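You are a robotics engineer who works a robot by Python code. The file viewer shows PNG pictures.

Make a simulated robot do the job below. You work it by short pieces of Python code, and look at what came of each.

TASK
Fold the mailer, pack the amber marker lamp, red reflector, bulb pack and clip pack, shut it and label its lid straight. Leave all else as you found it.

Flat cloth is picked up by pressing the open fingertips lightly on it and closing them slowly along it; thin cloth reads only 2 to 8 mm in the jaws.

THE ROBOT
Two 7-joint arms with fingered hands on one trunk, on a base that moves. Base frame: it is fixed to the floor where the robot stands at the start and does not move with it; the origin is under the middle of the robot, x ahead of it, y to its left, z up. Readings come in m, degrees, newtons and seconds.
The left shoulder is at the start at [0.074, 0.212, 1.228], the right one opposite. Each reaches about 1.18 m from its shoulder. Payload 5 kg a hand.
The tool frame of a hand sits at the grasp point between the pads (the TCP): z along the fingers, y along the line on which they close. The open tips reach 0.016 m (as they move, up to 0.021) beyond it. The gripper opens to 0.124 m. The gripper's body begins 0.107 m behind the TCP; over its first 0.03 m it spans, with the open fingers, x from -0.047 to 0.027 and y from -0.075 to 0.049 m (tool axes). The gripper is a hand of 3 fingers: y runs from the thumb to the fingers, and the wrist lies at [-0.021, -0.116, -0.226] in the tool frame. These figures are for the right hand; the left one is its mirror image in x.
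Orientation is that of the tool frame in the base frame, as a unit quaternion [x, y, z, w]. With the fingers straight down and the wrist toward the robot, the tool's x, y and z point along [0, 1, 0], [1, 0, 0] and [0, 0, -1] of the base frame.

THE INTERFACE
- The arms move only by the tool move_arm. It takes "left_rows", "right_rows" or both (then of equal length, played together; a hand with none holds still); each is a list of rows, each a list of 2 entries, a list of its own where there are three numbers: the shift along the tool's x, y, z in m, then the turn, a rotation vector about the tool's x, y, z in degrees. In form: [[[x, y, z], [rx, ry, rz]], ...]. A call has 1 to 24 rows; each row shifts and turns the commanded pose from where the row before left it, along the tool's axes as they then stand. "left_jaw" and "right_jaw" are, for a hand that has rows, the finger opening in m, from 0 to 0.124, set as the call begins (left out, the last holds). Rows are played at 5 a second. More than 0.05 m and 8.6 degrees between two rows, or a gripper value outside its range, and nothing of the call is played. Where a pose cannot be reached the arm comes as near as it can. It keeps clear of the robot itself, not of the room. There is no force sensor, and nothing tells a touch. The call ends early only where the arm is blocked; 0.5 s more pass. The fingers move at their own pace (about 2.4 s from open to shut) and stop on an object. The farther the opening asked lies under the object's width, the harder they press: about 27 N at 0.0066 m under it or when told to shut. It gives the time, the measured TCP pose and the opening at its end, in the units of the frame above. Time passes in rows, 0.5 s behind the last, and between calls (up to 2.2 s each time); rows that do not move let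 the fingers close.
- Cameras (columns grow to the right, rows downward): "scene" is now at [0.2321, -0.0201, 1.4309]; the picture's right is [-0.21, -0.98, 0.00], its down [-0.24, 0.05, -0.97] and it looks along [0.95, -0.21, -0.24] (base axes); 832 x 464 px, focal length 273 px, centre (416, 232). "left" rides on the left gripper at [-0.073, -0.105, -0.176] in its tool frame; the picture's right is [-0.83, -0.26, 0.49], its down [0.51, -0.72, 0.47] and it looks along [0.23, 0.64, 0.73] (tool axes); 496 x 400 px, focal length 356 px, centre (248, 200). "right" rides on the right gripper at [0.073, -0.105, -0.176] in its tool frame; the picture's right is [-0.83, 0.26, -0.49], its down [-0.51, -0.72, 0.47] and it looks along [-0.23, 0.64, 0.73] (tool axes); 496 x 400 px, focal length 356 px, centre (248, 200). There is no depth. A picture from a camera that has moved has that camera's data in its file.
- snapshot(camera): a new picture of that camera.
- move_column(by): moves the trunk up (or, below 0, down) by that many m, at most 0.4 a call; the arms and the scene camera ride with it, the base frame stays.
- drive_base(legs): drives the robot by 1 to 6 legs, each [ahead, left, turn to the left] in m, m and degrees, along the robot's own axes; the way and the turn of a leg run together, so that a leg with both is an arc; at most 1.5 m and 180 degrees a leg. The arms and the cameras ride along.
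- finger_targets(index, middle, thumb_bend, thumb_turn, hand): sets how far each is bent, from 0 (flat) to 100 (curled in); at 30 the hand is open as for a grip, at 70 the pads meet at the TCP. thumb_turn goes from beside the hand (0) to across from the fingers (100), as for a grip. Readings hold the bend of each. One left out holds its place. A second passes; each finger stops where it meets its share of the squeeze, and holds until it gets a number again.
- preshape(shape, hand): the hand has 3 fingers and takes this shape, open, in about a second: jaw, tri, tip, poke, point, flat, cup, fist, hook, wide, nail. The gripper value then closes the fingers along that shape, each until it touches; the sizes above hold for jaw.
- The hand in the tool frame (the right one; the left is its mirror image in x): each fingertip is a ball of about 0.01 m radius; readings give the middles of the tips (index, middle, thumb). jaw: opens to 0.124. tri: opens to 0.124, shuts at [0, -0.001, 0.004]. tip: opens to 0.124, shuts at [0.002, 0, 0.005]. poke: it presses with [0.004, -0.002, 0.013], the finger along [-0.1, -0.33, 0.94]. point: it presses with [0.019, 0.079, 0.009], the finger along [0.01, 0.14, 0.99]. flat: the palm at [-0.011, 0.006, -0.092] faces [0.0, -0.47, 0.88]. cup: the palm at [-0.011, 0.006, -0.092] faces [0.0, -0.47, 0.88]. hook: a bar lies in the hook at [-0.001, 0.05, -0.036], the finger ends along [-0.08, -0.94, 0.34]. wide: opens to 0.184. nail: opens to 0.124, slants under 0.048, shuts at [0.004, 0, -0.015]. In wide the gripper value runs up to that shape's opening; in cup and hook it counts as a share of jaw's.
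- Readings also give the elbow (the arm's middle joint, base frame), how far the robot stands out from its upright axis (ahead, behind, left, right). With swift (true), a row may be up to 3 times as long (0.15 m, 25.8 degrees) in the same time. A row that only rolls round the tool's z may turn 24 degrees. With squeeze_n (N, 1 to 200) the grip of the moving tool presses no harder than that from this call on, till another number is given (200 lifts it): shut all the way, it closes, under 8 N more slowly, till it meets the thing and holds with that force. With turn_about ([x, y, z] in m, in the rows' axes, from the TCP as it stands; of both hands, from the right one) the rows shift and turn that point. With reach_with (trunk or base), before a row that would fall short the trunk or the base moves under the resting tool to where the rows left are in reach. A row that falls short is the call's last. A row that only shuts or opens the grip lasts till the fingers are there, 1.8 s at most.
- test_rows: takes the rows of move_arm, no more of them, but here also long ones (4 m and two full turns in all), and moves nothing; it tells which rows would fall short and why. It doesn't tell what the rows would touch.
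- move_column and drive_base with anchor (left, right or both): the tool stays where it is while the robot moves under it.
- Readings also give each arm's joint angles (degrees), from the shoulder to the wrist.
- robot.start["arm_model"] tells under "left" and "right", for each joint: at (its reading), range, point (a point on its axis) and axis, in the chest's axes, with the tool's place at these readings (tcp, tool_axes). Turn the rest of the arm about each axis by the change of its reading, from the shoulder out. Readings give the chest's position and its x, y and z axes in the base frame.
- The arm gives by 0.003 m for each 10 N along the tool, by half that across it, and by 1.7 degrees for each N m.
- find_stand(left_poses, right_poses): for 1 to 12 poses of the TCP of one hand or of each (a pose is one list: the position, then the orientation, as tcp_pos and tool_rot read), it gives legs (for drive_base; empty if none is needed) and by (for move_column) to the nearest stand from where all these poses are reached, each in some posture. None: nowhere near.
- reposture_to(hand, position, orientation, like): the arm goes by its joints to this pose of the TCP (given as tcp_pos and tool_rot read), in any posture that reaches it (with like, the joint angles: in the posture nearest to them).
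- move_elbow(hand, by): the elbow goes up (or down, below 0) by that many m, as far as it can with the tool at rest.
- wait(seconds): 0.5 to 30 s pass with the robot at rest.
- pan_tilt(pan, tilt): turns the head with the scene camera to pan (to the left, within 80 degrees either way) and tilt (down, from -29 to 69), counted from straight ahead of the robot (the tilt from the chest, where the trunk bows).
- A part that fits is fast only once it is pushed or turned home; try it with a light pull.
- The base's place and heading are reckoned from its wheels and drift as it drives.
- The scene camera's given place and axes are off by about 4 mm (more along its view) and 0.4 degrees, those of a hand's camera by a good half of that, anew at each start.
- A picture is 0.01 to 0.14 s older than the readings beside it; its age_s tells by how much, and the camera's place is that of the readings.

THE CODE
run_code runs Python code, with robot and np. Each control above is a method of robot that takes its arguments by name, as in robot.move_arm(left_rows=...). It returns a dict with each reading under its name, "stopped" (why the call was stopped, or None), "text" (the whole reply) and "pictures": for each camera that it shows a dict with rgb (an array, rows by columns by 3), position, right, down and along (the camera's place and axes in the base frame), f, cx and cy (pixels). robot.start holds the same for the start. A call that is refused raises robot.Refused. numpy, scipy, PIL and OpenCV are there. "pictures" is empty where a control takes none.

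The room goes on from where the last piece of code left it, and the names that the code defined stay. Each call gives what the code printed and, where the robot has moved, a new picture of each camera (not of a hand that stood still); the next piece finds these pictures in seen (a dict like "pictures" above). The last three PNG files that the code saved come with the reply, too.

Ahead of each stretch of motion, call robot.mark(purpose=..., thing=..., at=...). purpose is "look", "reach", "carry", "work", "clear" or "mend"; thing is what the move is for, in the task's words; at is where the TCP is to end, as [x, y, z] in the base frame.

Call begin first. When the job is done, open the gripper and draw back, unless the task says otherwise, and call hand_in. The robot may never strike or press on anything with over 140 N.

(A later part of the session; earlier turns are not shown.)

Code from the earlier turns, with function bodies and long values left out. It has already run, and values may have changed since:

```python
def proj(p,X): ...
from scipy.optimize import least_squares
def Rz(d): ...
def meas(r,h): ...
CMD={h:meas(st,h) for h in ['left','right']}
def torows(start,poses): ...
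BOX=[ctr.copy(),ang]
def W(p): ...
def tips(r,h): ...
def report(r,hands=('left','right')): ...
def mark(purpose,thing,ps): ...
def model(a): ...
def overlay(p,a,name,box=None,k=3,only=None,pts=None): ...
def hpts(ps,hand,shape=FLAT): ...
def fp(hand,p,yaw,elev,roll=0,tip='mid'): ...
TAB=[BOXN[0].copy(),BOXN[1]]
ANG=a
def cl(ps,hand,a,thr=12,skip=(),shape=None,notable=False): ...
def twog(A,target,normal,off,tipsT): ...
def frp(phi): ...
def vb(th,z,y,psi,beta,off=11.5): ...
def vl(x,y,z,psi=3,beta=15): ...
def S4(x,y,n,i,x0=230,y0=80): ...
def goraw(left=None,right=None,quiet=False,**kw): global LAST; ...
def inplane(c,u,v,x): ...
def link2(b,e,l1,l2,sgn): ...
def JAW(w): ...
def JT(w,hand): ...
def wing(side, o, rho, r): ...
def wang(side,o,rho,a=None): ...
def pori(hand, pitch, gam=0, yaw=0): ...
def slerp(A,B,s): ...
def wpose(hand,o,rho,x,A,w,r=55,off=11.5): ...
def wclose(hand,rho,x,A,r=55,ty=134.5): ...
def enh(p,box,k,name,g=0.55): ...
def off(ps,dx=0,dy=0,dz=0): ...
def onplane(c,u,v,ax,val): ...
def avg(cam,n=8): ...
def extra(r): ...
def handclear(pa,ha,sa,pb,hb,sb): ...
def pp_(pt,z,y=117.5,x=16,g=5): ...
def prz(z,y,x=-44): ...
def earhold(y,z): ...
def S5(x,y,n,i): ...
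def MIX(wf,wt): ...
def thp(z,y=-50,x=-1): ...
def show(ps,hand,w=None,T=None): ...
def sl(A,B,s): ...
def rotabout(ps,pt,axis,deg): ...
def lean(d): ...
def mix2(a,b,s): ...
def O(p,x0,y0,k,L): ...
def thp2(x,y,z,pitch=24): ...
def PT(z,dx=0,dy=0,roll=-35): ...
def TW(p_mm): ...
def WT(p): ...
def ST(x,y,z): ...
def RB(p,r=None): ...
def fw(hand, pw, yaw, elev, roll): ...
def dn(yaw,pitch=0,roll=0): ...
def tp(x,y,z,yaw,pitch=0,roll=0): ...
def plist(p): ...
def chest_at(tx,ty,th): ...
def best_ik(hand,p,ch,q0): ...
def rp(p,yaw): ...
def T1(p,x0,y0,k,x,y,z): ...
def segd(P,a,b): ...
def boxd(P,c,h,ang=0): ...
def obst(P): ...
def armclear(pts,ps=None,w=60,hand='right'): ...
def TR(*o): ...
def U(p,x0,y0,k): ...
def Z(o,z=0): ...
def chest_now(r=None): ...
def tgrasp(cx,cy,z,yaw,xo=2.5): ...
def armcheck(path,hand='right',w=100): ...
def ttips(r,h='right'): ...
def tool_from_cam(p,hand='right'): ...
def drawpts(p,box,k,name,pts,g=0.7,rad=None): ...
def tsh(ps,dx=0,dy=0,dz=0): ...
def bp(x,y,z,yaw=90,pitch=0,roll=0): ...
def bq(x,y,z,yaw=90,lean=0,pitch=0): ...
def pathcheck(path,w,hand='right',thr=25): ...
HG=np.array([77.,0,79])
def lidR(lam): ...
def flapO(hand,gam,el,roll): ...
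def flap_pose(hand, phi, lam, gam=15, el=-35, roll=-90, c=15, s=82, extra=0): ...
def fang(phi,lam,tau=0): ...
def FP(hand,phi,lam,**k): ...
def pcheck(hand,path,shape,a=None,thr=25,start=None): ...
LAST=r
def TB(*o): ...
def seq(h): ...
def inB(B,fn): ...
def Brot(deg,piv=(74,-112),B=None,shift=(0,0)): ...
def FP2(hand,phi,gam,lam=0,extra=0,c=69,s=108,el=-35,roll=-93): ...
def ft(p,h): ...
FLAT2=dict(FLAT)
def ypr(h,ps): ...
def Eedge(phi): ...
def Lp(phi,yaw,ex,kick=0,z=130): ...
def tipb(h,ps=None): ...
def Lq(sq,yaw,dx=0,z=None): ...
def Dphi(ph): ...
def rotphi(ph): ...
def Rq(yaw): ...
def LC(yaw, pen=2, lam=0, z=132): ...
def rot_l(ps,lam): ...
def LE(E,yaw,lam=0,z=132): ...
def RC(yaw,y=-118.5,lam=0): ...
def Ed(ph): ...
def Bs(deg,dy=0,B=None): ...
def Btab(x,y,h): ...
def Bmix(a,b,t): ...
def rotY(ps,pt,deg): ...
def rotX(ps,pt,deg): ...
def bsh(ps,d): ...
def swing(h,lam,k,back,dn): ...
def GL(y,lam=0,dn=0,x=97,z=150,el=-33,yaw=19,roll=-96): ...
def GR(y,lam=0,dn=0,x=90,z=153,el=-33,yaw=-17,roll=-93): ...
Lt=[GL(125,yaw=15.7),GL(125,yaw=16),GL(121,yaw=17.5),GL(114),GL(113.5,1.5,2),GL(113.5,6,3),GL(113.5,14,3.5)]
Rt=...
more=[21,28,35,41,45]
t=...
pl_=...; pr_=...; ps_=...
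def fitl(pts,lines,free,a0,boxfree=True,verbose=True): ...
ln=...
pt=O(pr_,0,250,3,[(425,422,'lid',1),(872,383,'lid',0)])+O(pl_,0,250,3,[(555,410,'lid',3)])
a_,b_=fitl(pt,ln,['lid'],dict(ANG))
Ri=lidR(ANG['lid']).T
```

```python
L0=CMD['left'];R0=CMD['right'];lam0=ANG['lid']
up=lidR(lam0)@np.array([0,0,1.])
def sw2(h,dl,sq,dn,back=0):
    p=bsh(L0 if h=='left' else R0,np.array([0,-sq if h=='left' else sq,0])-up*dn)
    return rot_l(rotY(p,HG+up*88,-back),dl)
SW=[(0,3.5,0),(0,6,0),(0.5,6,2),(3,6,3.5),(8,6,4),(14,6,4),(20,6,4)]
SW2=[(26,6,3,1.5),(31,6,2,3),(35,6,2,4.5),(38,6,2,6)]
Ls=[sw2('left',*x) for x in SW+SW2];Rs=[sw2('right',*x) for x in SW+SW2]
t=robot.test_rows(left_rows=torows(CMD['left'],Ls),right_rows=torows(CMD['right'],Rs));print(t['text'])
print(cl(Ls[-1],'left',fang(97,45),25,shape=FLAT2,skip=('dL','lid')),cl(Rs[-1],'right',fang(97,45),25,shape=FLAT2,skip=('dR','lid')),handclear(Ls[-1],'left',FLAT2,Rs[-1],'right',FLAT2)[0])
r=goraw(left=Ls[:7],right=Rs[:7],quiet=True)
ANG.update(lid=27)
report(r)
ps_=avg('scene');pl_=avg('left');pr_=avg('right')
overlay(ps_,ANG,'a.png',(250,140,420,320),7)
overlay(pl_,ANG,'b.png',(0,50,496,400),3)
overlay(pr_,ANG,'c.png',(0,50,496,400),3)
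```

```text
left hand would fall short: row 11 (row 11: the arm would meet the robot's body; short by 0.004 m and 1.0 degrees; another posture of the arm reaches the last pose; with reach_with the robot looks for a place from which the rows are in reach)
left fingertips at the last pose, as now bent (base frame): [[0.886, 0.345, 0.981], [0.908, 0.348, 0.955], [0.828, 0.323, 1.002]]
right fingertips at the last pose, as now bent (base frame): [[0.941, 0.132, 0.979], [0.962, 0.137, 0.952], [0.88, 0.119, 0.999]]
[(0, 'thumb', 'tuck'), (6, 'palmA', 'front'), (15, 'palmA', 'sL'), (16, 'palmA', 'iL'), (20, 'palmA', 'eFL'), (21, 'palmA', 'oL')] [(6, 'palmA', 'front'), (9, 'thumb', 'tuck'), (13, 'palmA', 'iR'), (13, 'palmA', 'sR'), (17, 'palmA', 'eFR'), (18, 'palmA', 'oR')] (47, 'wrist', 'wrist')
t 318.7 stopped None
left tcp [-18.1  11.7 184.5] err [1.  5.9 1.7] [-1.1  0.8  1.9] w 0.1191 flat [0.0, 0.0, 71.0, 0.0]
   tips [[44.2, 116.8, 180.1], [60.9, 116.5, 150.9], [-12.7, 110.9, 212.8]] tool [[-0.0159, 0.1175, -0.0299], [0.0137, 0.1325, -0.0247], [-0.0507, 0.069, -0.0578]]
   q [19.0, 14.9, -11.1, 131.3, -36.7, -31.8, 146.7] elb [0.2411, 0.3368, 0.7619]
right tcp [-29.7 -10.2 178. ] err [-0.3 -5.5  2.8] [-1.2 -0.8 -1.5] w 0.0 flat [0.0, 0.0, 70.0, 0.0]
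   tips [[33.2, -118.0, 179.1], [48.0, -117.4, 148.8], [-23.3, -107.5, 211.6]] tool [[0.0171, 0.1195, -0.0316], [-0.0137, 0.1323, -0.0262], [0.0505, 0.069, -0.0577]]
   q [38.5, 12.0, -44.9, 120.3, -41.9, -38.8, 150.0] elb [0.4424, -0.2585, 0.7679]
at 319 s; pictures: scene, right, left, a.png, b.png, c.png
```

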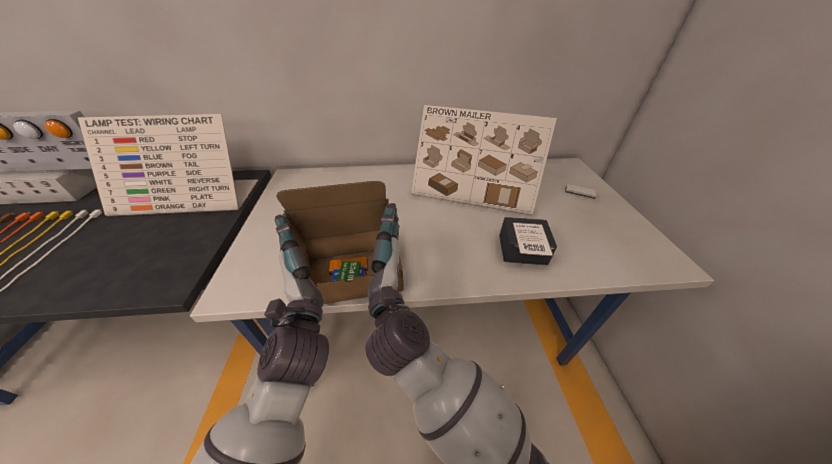

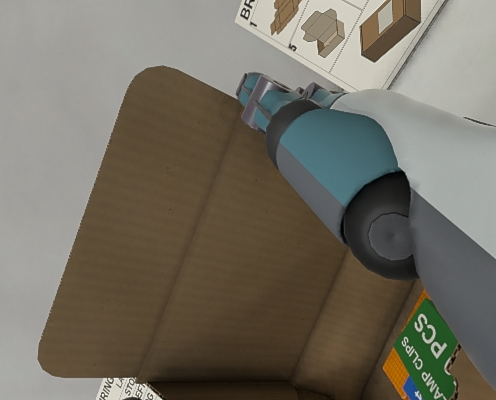

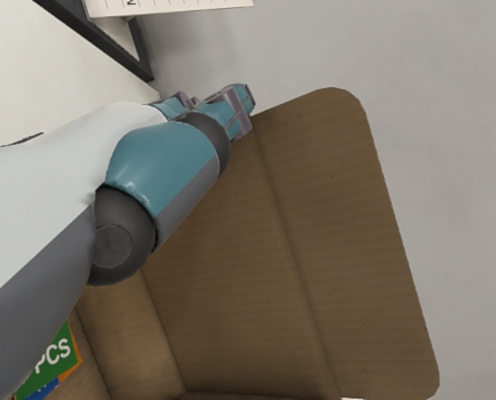

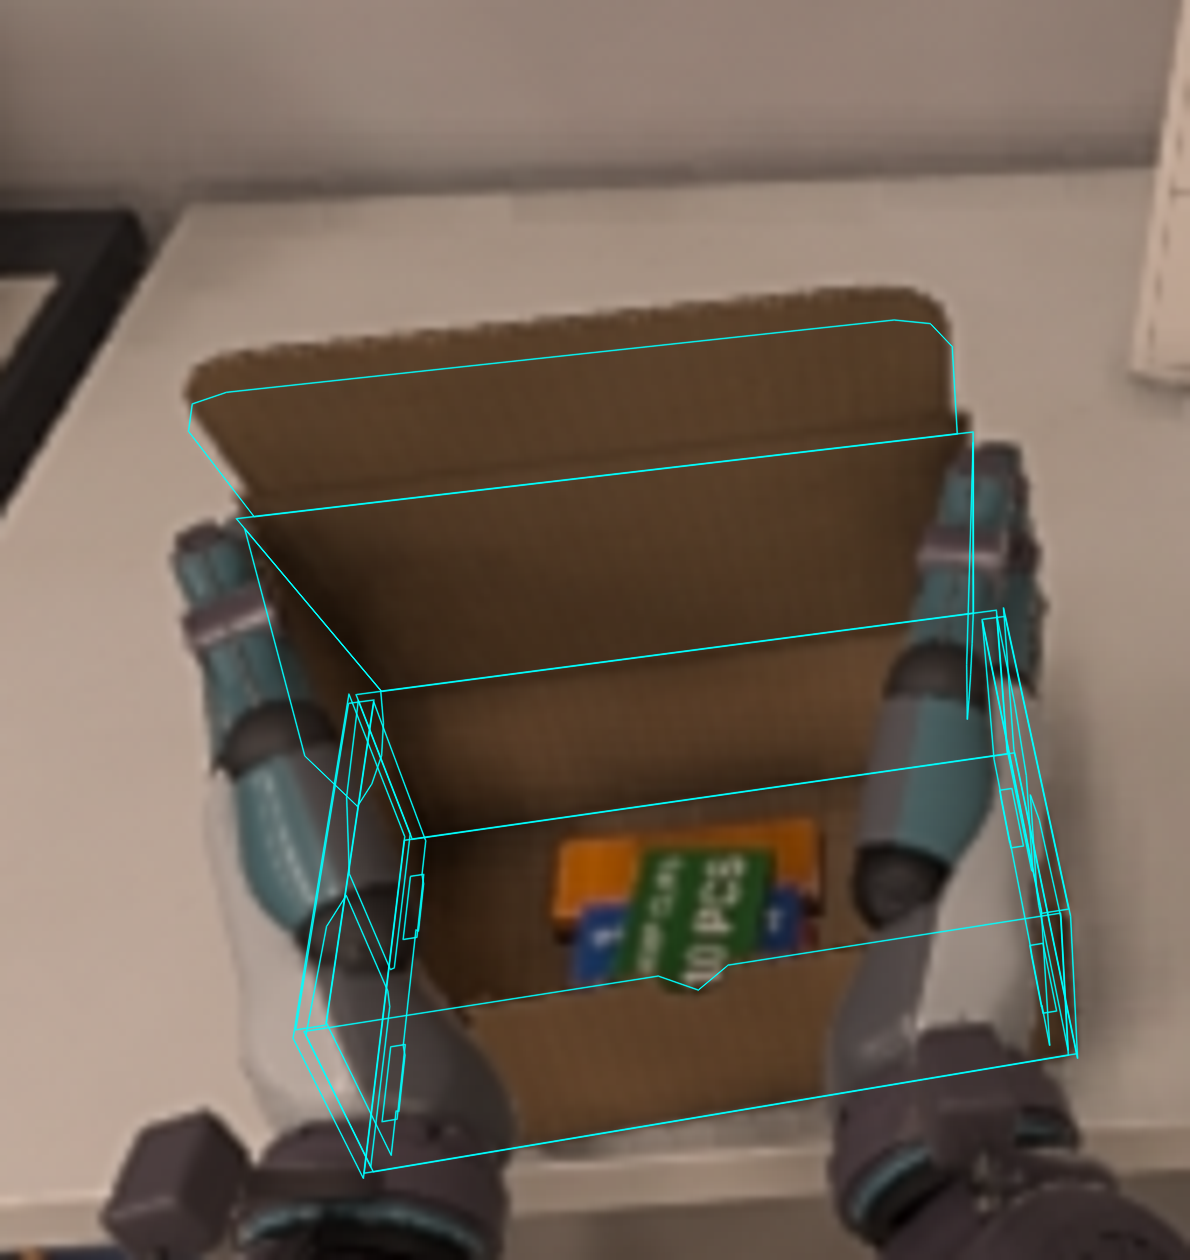

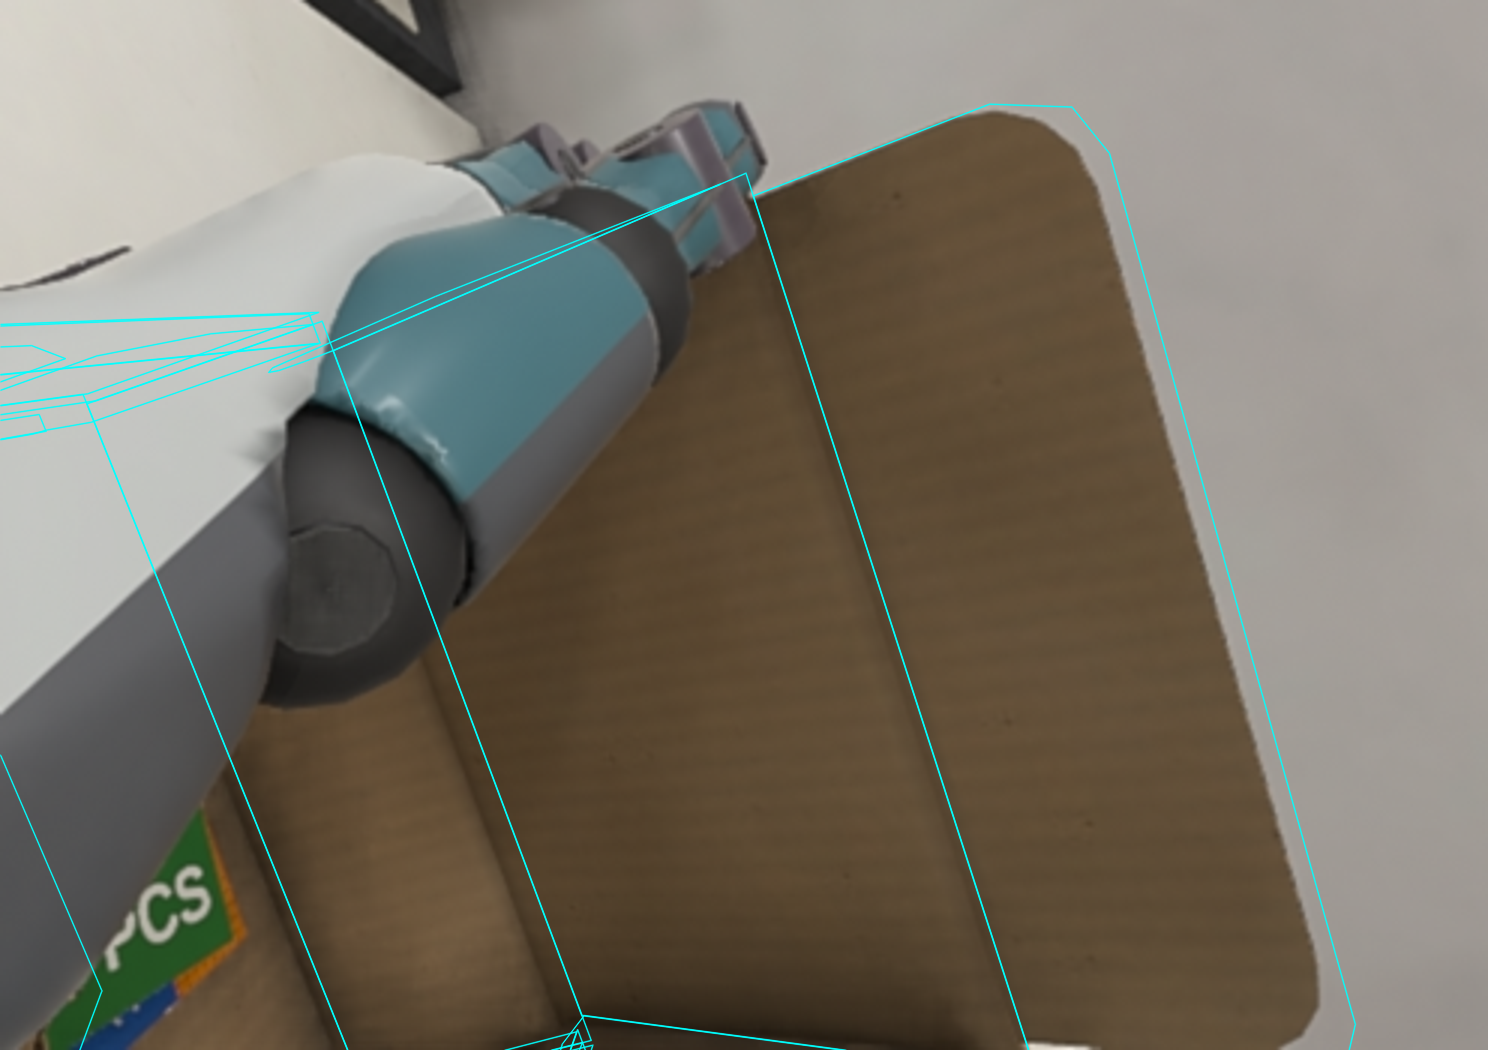

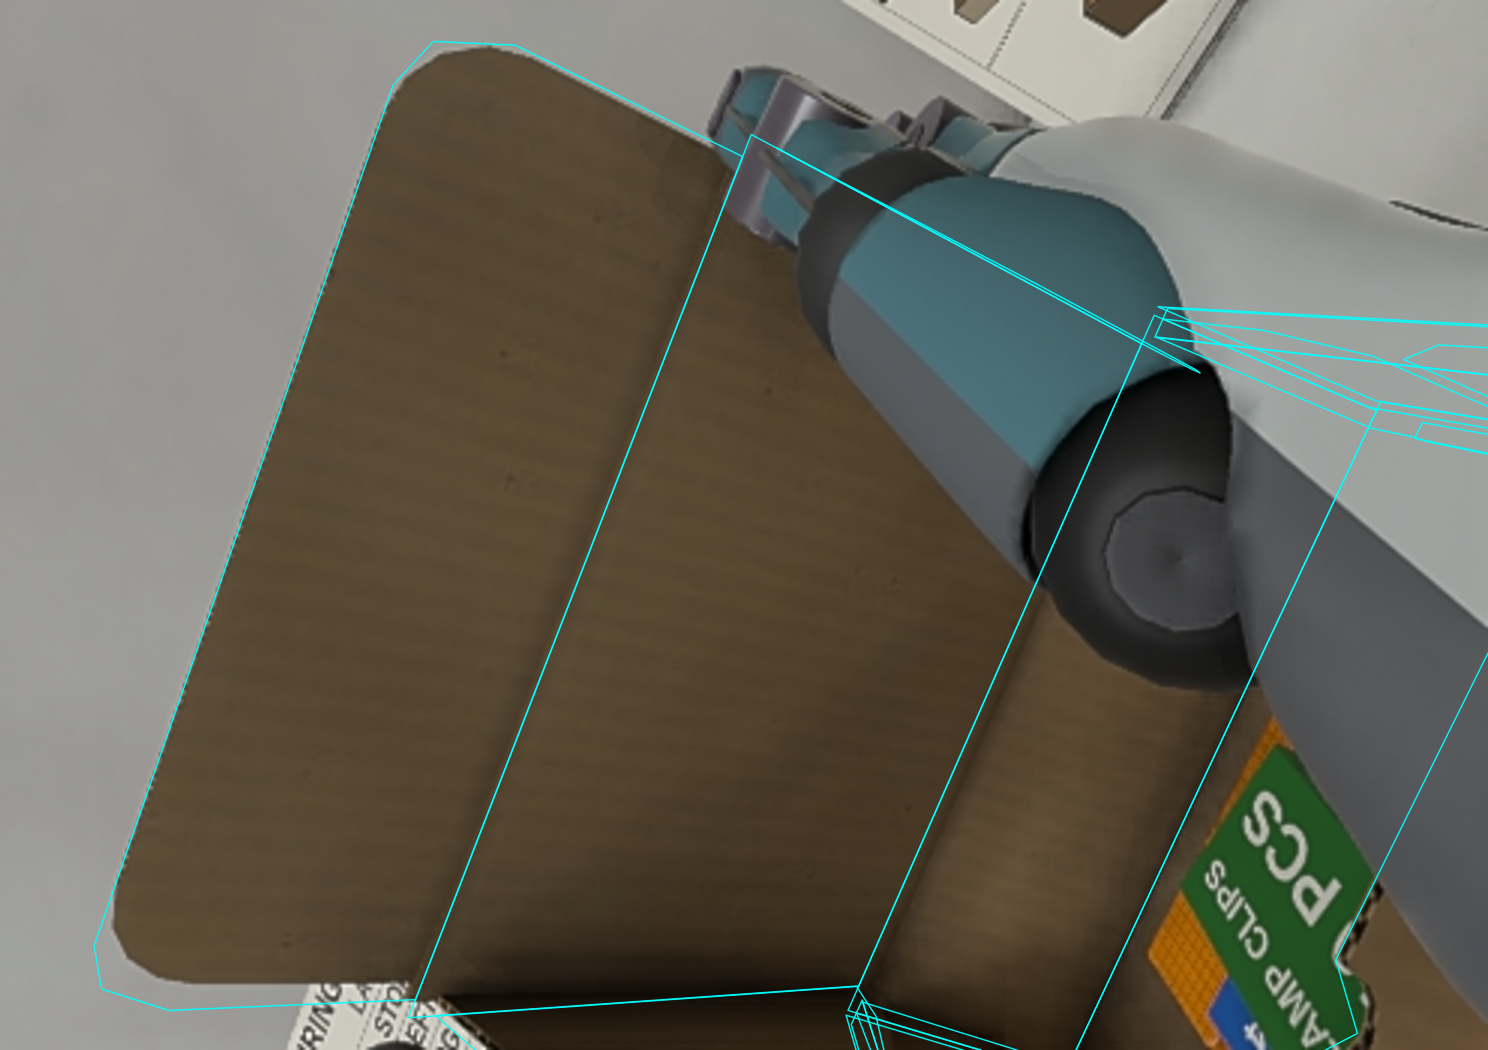

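```python
ln=O(ps_,250,140,7,[(280,346,'tuck',(3,4)),(840,289,'tuck',(3,4)),(320,493,'lid',(1,2)),(900,422,'lid',(1,2)),(450,687,'lid',(0,3)),(850,638,'lid',(0,3)),(480,1008,'front',(1,5)),(850,950,'front',(1,5)),(540,1138,'front',(0,6)),(820,1092,'front',(0,6)),(205,435,'tuck',(0,1)),(240,490,'tuck',(0,1)),(950,350,'tuck',(6,7)),(953,405,'tuck',(6,7))])
pt=O(pr_,0,50,3,[(405,995,'lid',1),(875,995,'lid',0)])+O(pl_,0,50,3,[(557,1022,'lid',3)])
a_,b_=fitl(pt,ln,['lid'],dict(ANG))
BOX[:]=b_;ANG.update(a_);B12=[BOX[0].copy(),BOX[1]]
print(WT(BOX[0]).round(1),BOX[1]-TAB[1])
Ri=lidR(ANG['lid']).T
for h in ('left','right'): print(h,[(Ri@(t_-HG)).round(1).tolist() for t_ in tips(LAST,h)],ypr(h,CMD[h]))
L0=CMD['left'];R0=CMD['right'];lam0=ANG['lid'];up=lidR(lam0)@np.array([0,0,1.])
B13=Btab(84,-155,3)
def reB(ps,Ba,Bb): 
    R=Rz(Bb[1]-Ba[1]);return (Bb[0]+R@(ps[0]-Ba[0]),R@ps[1])
SW=[(3,0,0,0.5,0.05),(8.5,0,-0.5,2,0.22),(14,-0.5,-1,4.5,0.5),(19,-1,-1.5,7,0.78),(22,-1,-2,8.5,0.95),(23,-1,-2,9,1)]
Ls=[reB(sw2('left',*x[:4]),B12,Bmix(B12,B13,x[4])) for x in SW];Rs=[reB(sw2('right',*x[:4]),B12,Bmix(B12,B13,x[4])) for x in SW]
t=robot.test_rows(left_rows=torows(CMD['left'],Ls),right_rows=torows(CMD['right'],Rs));print(t['text'])
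le=lam0+23
print(le,inB(B13,lambda:(cl(Ls[-1],'left',fang(97,le),25,shape=FLAT2,skip=('dL','lid')),cl(Rs[-1],'right',fang(97,le),25,shape=FLAT2,skip=('dR','lid')),handclear(Ls[-1],'left',FLAT2,Rs[-1],'right',FLAT2)[0])))
for h,P_ in (('left',Ls),('right',Rs)):
    q=np.array(LAST[h+'_joint angles'])
    for p in P_:
        q,e,pts=best_ik(h,p,chest_now(),q)
    print(h,q.round(),round(e,4),'elb',WT(pts[3]).round(),'wr',WT(pts[5]).round(),armclear(pts),[ (WT(W(P[-1]/1000)).round()) for k,(P,r_) in hpts(P_[-1],h,FLAT2).items() if k in('wrist','palmA')])
overlay(ps_,ANG,'a.png',(250,140,420,320),7)
```

```text
{'lid': 23.9, 'dx': -2.0, 'dy': 0.8, 'rot': -0.2} res [-0.8  0.5 -1.9 -0.6  2.6 -0.4  0.6  0.4 -0.8 -0.1 -0.3 -0.7 -0.1  0.1  1.3  1.3  0.5  0.8  0.4  0.3]
[  61.1 -154.4    0. ] 6.642496897055949
left [[12.2, 116.3, 105.1], [15.7, 116.0, 71.7], [-26.5, 110.1, 158.0]] [  15.3   -0.4 -106.2]
right [[2.7, -118.6, 108.3], [4.0, -117.9, 74.6], [-35.9, -108.4, 160.8]] [ -14.7   -0.2 -102.7]
every row is in reach
left fingertips at the last pose, as now bent (base frame): [[0.91, 0.348, 0.976], [0.933, 0.349, 0.952], [0.849, 0.33, 0.995]]
right fingertips at the last pose, as now bent (base frame): [[0.952, 0.128, 0.974], [0.972, 0.135, 0.948], [0.888, 0.121, 0.993]]
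46.86501541160584 ([(0, 'palmA', 'front'), (3, 'thumb', 'tuck'), (11, 'palmA', 'iL'), (11, 'palmA', 'sL'), (15, 'palmA', 'eFL'), (17, 'palmA', 'oL')], [(-1, 'palmA', 'front'), (7, 'palmA', 'iR'), (7, 'palmA', 'sR'), (11, 'palmA', 'eFR'), (12, 'palmA', 'oR'), (12, 'thumb', 'tuck')], (49, 'wrist', 'wrist'))
left [ 15.  -2.   1. 121. -47.   4. 149.] 0.0 elb [-617.  -65.  -65.] wr [-186.  -90.   34.] {} [array([-98., -86.,  65.]), array([-186.,  -90.,   34.])]
right [ 16. -19. -18. 110. -76.  10. 154.] 0.0 elb [-622. -307.  -36.] wr [-187. -255.   32.] {} [array([ -99., -249.,   62.]), array([-188., -255.,   32.])]
at 319 s; pictures: scene, a.png
```

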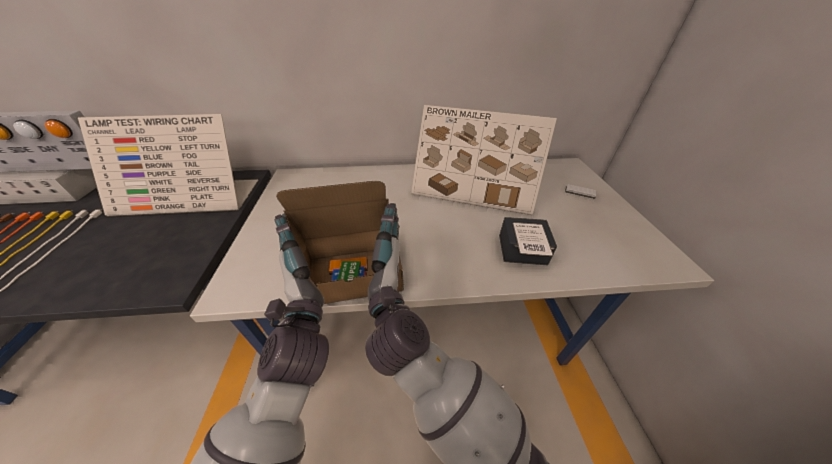

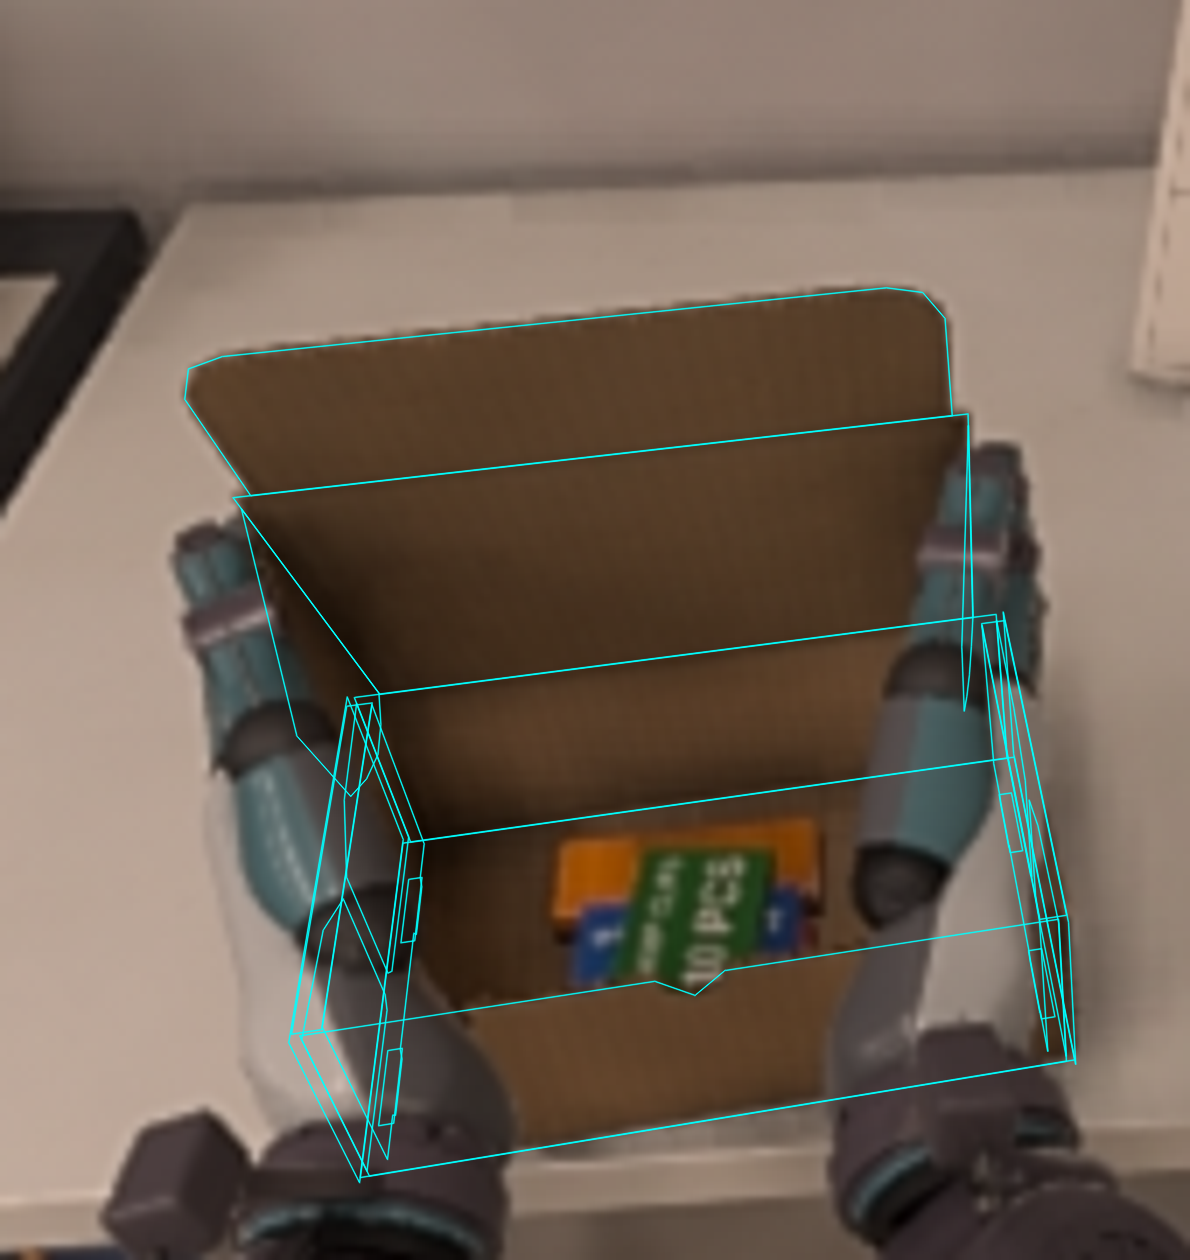

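```python
def sw2(h,dl,sq,dn,back=0):
    p=bsh(L0 if h=='left' else R0,np.array([0,-sq if h=='left' else sq,0])-up*dn)
    return rot_l(rotY(p,HG+up*80,-back),dl)
SW=[(3,0,0,1,0.05),(8.5,0,-0.5,3.5,0.22),(14,-0.5,-1,7,0.5),(19,-1,-1,10.5,0.78),(22,-1,-1,13,0.95),(23,-1,-1,14,1)]
Ls=[reB(sw2('left',*x[:4]),B12,Bmix(B12,B13,x[4])) for x in SW];Rs=[reB(sw2('right',*x[:4]),B12,Bmix(B12,B13,x[4])) for x in SW]
t=robot.test_rows(left_rows=torows(CMD['left'],Ls),right_rows=torows(CMD['right'],Rs));print(t['text'][:200])
print(le,inB(B13,lambda:(cl(Ls[-1],'left',fang(97,le),25,shape=FLAT2,skip=('dL','lid')),cl(Rs[-1],'right',fang(97,le),25,shape=FLAT2,skip=('dR','lid')))))
if 'short' not in t['text']:
    mark('work','mailer lid',Ls[-1])
    r=goraw(left=Ls,right=Rs,quiet=True)
    BOX[:]=B13;ANG.update(lid=45)
    report(r)
    ps_=avg('scene');pl_=avg('left');pr_=avg('right')
    overlay(ps_,ANG,'a.png',(250,150,420,330),7)
    overlay(pl_,ANG,'b.png',(0,50,496,400),3)
    overlay(pr_,ANG,'c.png',(0,50,496,400),3)
```

```text
every row is in reach
left fingertips at the last pose, as now bent (base frame): [[0.914, 0.348, 0.977], [0.934, 0.349, 0.95], [0.855, 0.331, 1.001]]
right fingertips at the last pose, as now bent (b
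46.86501541160584 ([(-4, 'thumb', 'tuck'), (9, 'palmA', 'front'), (17, 'palmA', 'iL'), (17, 'palmA', 'sL'), (21, 'palmA', 'eFL'), (22, 'palmA', 'oL')], [(4, 'thumb', 'tuck'), (8, 'palmA', 'front'), (14, 'palmA', 'iR'), (14, 'palmA', 'sR'), (17, 'palmA', 'eFR'), (18, 'palmA', 'oR')])
t 320.5 stopped None
left tcp [-48.7  14.7 156.7] err [-0.9  8.7  1.6] [-1.8  0.8  2.4] w 0.0001 flat [0.0, 0.0, 71.0, 0.0]
   tips [[11.4, 123.9, 163.2], [32.3, 119.8, 136.2], [-49.7, 113.8, 185.7]] tool [[-0.0173, 0.1195, -0.0318], [0.0141, 0.1313, -0.0242], [-0.0507, 0.069, -0.0578]]
   q [14.9, 4.8, -3.4, 124.4, -47.3, -8.2, 151.2] elb [0.2126, 0.2567, 0.7546]
right tcp [-57.3 -11.5 149.6] err [-0.6 -4.9  3.6] [-1.4 -0.4 -1.7] w 0.1192 flat [1.0, 1.0, 70.0, 0.0]
   tips [[6.1, -114.3, 159.6], [24.5, -114.1, 133.8], [-56.4, -108.9, 183.5]] tool [[0.0148, 0.1171, -0.0274], [-0.014, 0.1295, -0.0226], [0.0505, 0.069, -0.0577]]
   q [27.3, 2.1, -36.1, 113.9, -70.9, -21.0, 164.4] elb [0.3472, -0.1914, 0.7486]
at 320 s; pictures: scene, right, left, a.png, b.png, c.png
```

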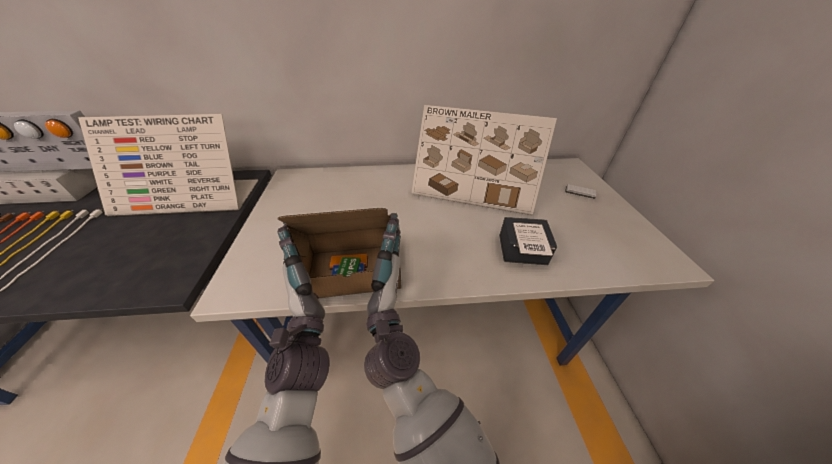

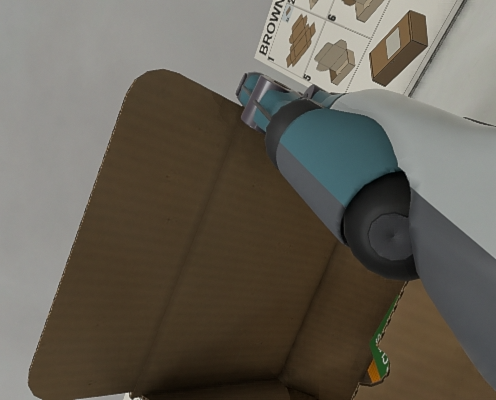

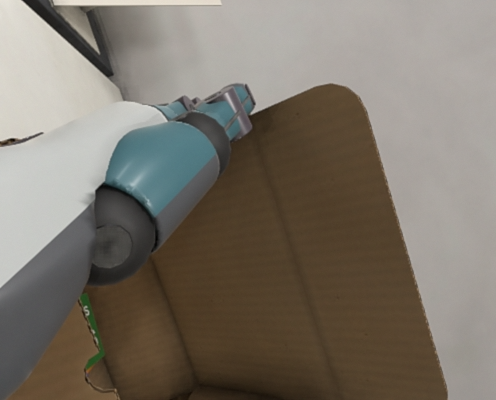

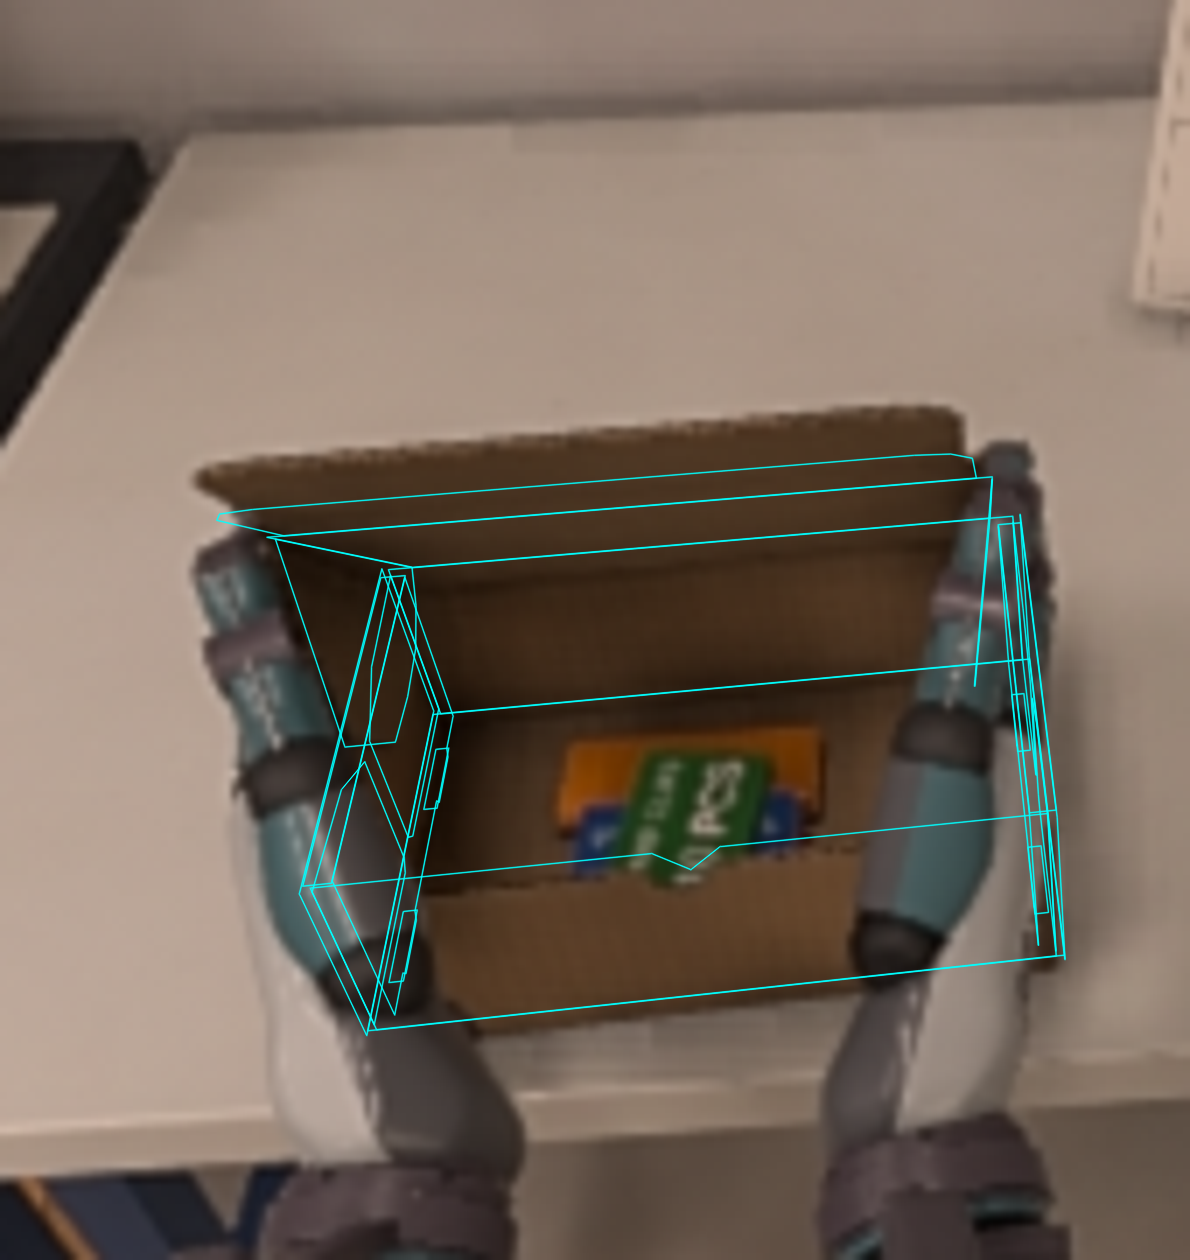

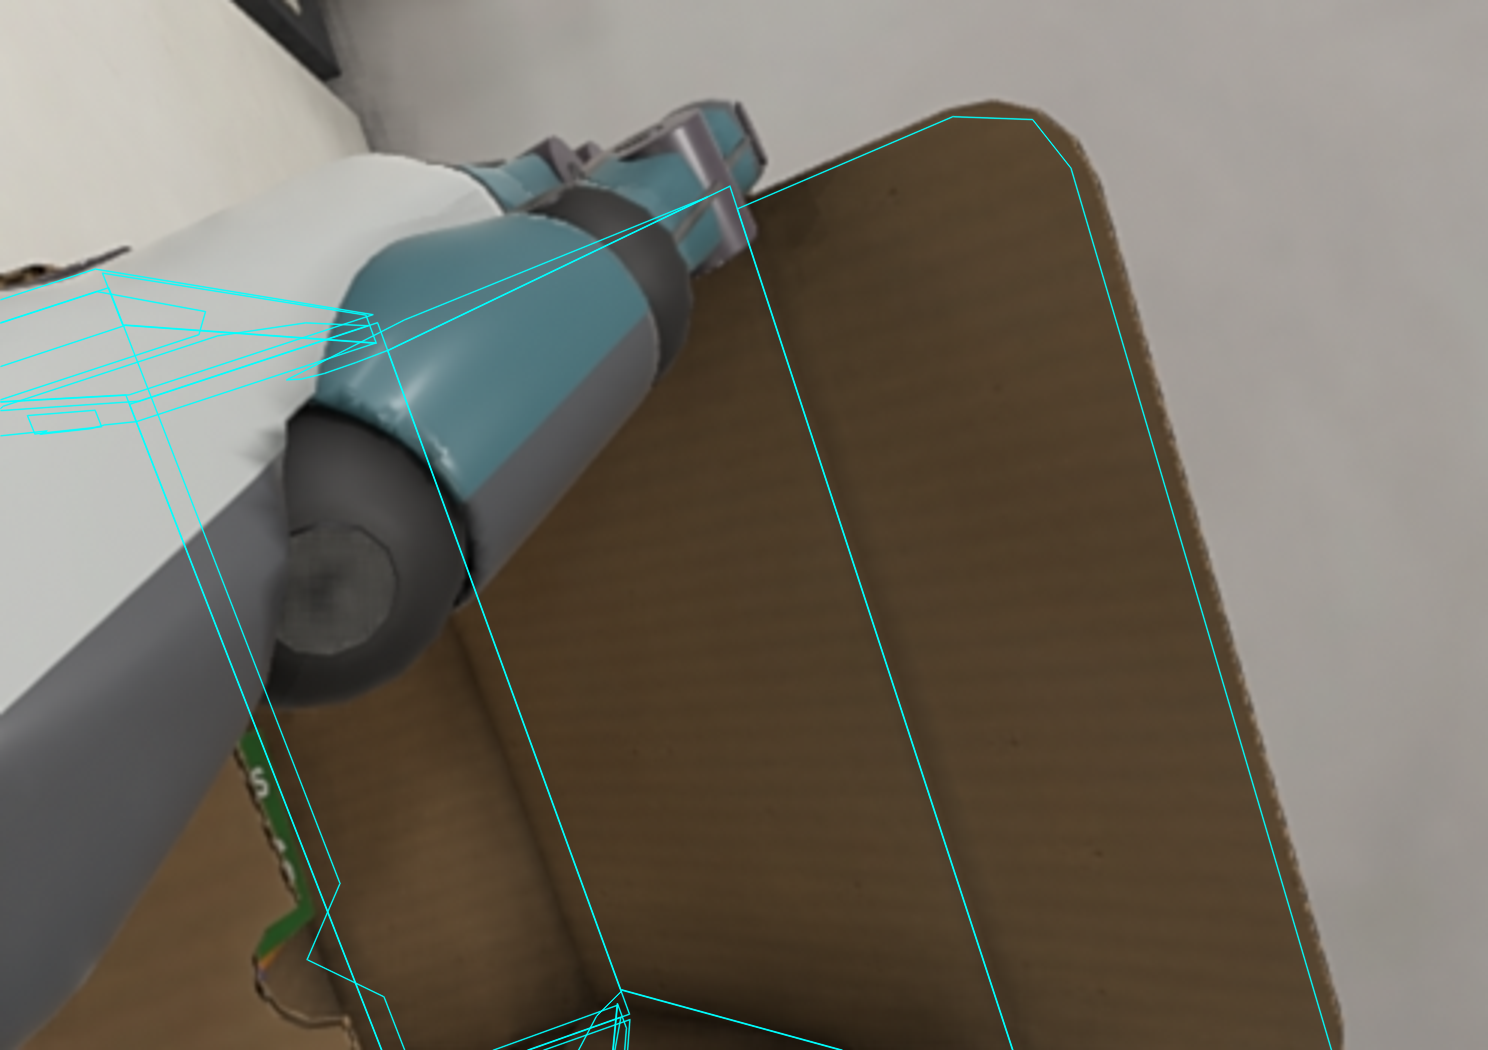

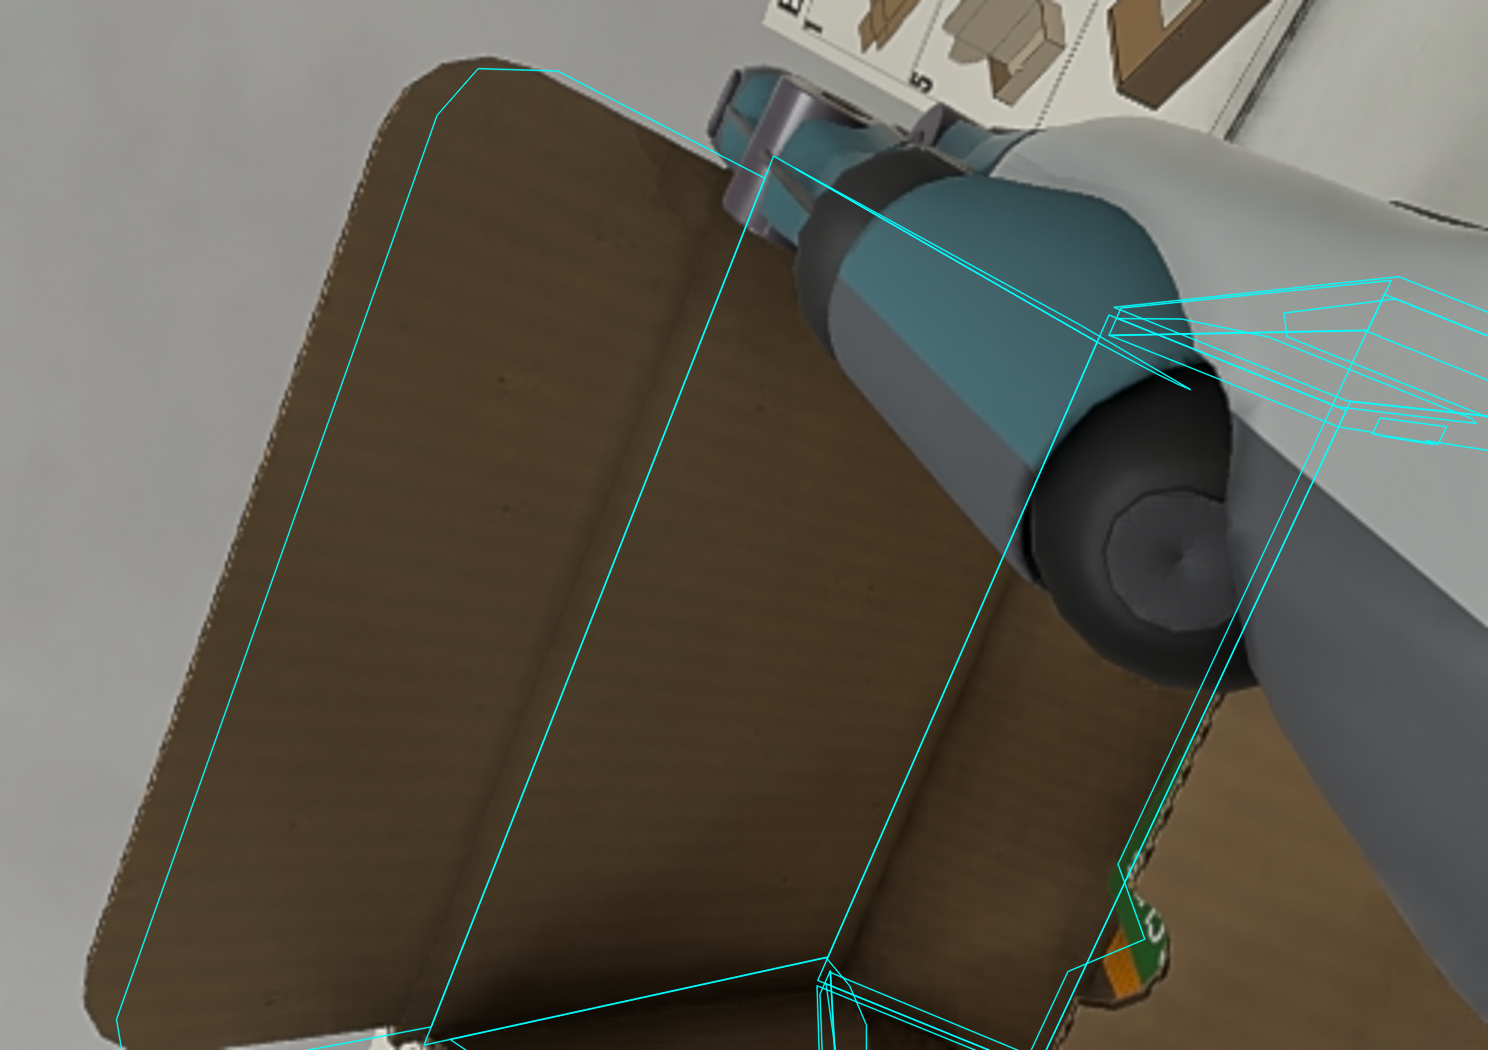

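```python
ln=O(ps_,250,150,7,[(280,458,'tuck',(3,4)),(860,407,'tuck',(3,4)),(480,588,'lid',(0,3)),(900,548,'lid',(0,3)),(450,893,'front',(1,5)),(850,850,'front',(1,5)),(500,1035,'front',(0,6)),(850,992,'front',(0,6)),(210,492,'tuck',(0,1)),(240,513,'tuck',(0,1)),(964,425,'tuck',(6,7)),(966,450,'tuck',(6,7))])
pt=O(pr_,0,50,3,[(1168,945,'front',3),(840,983,'lid',0)])+O(pl_,0,50,3,[(256,972,'front',3),(597,1010,'lid',3)])+O(ps_,250,150,7,[(1060,968,'front',6)])
a_,b_=fitl(pt,ln,['lid'],dict(ANG,lid=38))
BOX[:]=b_;ANG.update(a_);B14=[BOX[0].copy(),BOX[1]]
print(WT(BOX[0]).round(1),BOX[1]-TAB[1])
Ri=lidR(ANG['lid']).T
for h in ('left','right'): print(h,[(Ri@(t_-HG)).round(1).tolist() for t_ in tips(LAST,h)],ypr(h,CMD[h]))
report(LAST)
print(cl(meas(LAST,'left'),'left',ANG,25,shape=FLAT2,skip=('dL','lid')),cl(meas(LAST,'right'),'right',ANG,25,shape=FLAT2,skip=('dR','lid')))
p2=avg('scene',24)
enh(p2,(270,200,410,300),9,'a.png',0.35)
enh(pr_,(80,330,400,400),4,'c.png',0.3)
enh(pl_,(80,330,400,400),4,'b.png',0.3)
```

```text
{'lid': 40.4, 'dx': -8.7, 'dy': 1.6, 'rot': 0.7} res [-1.   2.9 -1.7 -0.2  3.7  1.5  2.2 -1.7 -0.6  0.6  0.6  0.6 -1.4 -1.4  0.5  0.2  0.5  0.6  0.5  1.3 -0.3 -0.4]
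[  75.2 -153.9    0. ] 3.7314657337962718
left [[12.4, 122.1, 100.0], [10.8, 117.7, 65.9], [-19.7, 112.8, 156.8]] [  14.8    8.3 -108.6]
right [[3.7, -116.0, 102.7], [1.0, -116.1, 71.1], [-28.4, -109.8, 161.3]] [ -15.6    8.5 -105. ]
t 320.5 stopped None
left tcp [-39.8  13.6 156.7] err [-0.8  8.7  1.6] [-1.8  0.8  2.4] w 0.0001 flat [0.0, 0.0, 71.0, 0.0]
   tips [[21.6, 122.1, 163.2], [42.5, 117.7, 136.2], [-39.6, 112.8, 185.7]] tool [[-0.0173, 0.1195, -0.0318], [0.0141, 0.1313, -0.0242], [-0.0507, 0.069, -0.0578]]
   q [14.9, 4.8, -3.4, 124.4, -47.3, -8.2, 151.2] elb [0.2126, 0.2567, 0.7546]
right tcp [-48.7 -12.4 149.6] err [-0.6 -4.9  3.6] [-1.4 -0.4 -1.7] w 0.1192 flat [1.0, 1.0, 70.0, 0.0]
   tips [[13.3, -116.0, 159.6], [31.7, -116.1, 133.8], [-49.1, -109.8, 183.5]] tool [[0.0148, 0.1171, -0.0274], [-0.014, 0.1295, -0.0226], [0.0505, 0.069, -0.0577]]
   q [27.3, 2.1, -36.1, 113.9, -70.9, -21.0, 164.4] elb [0.3472, -0.1914, 0.7486]
[(8, 'thumb', 'tuck'), (11, 'palmA', 'front'), (15, 'palmA', 'iL'), (15, 'palmA', 'sL'), (18, 'palmA', 'eFL'), (18, 'palmA', 'oL')] [(12, 'palmA', 'front'), (15, 'palmA', 'iR'), (15, 'palmA', 'sR'), (16, 'thumb', 'tuck'), (18, 'palmA', 'eFR'), (18, 'palmA', 'oR')]
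at 320 s; pictures: a.png, c.png, b.png
```

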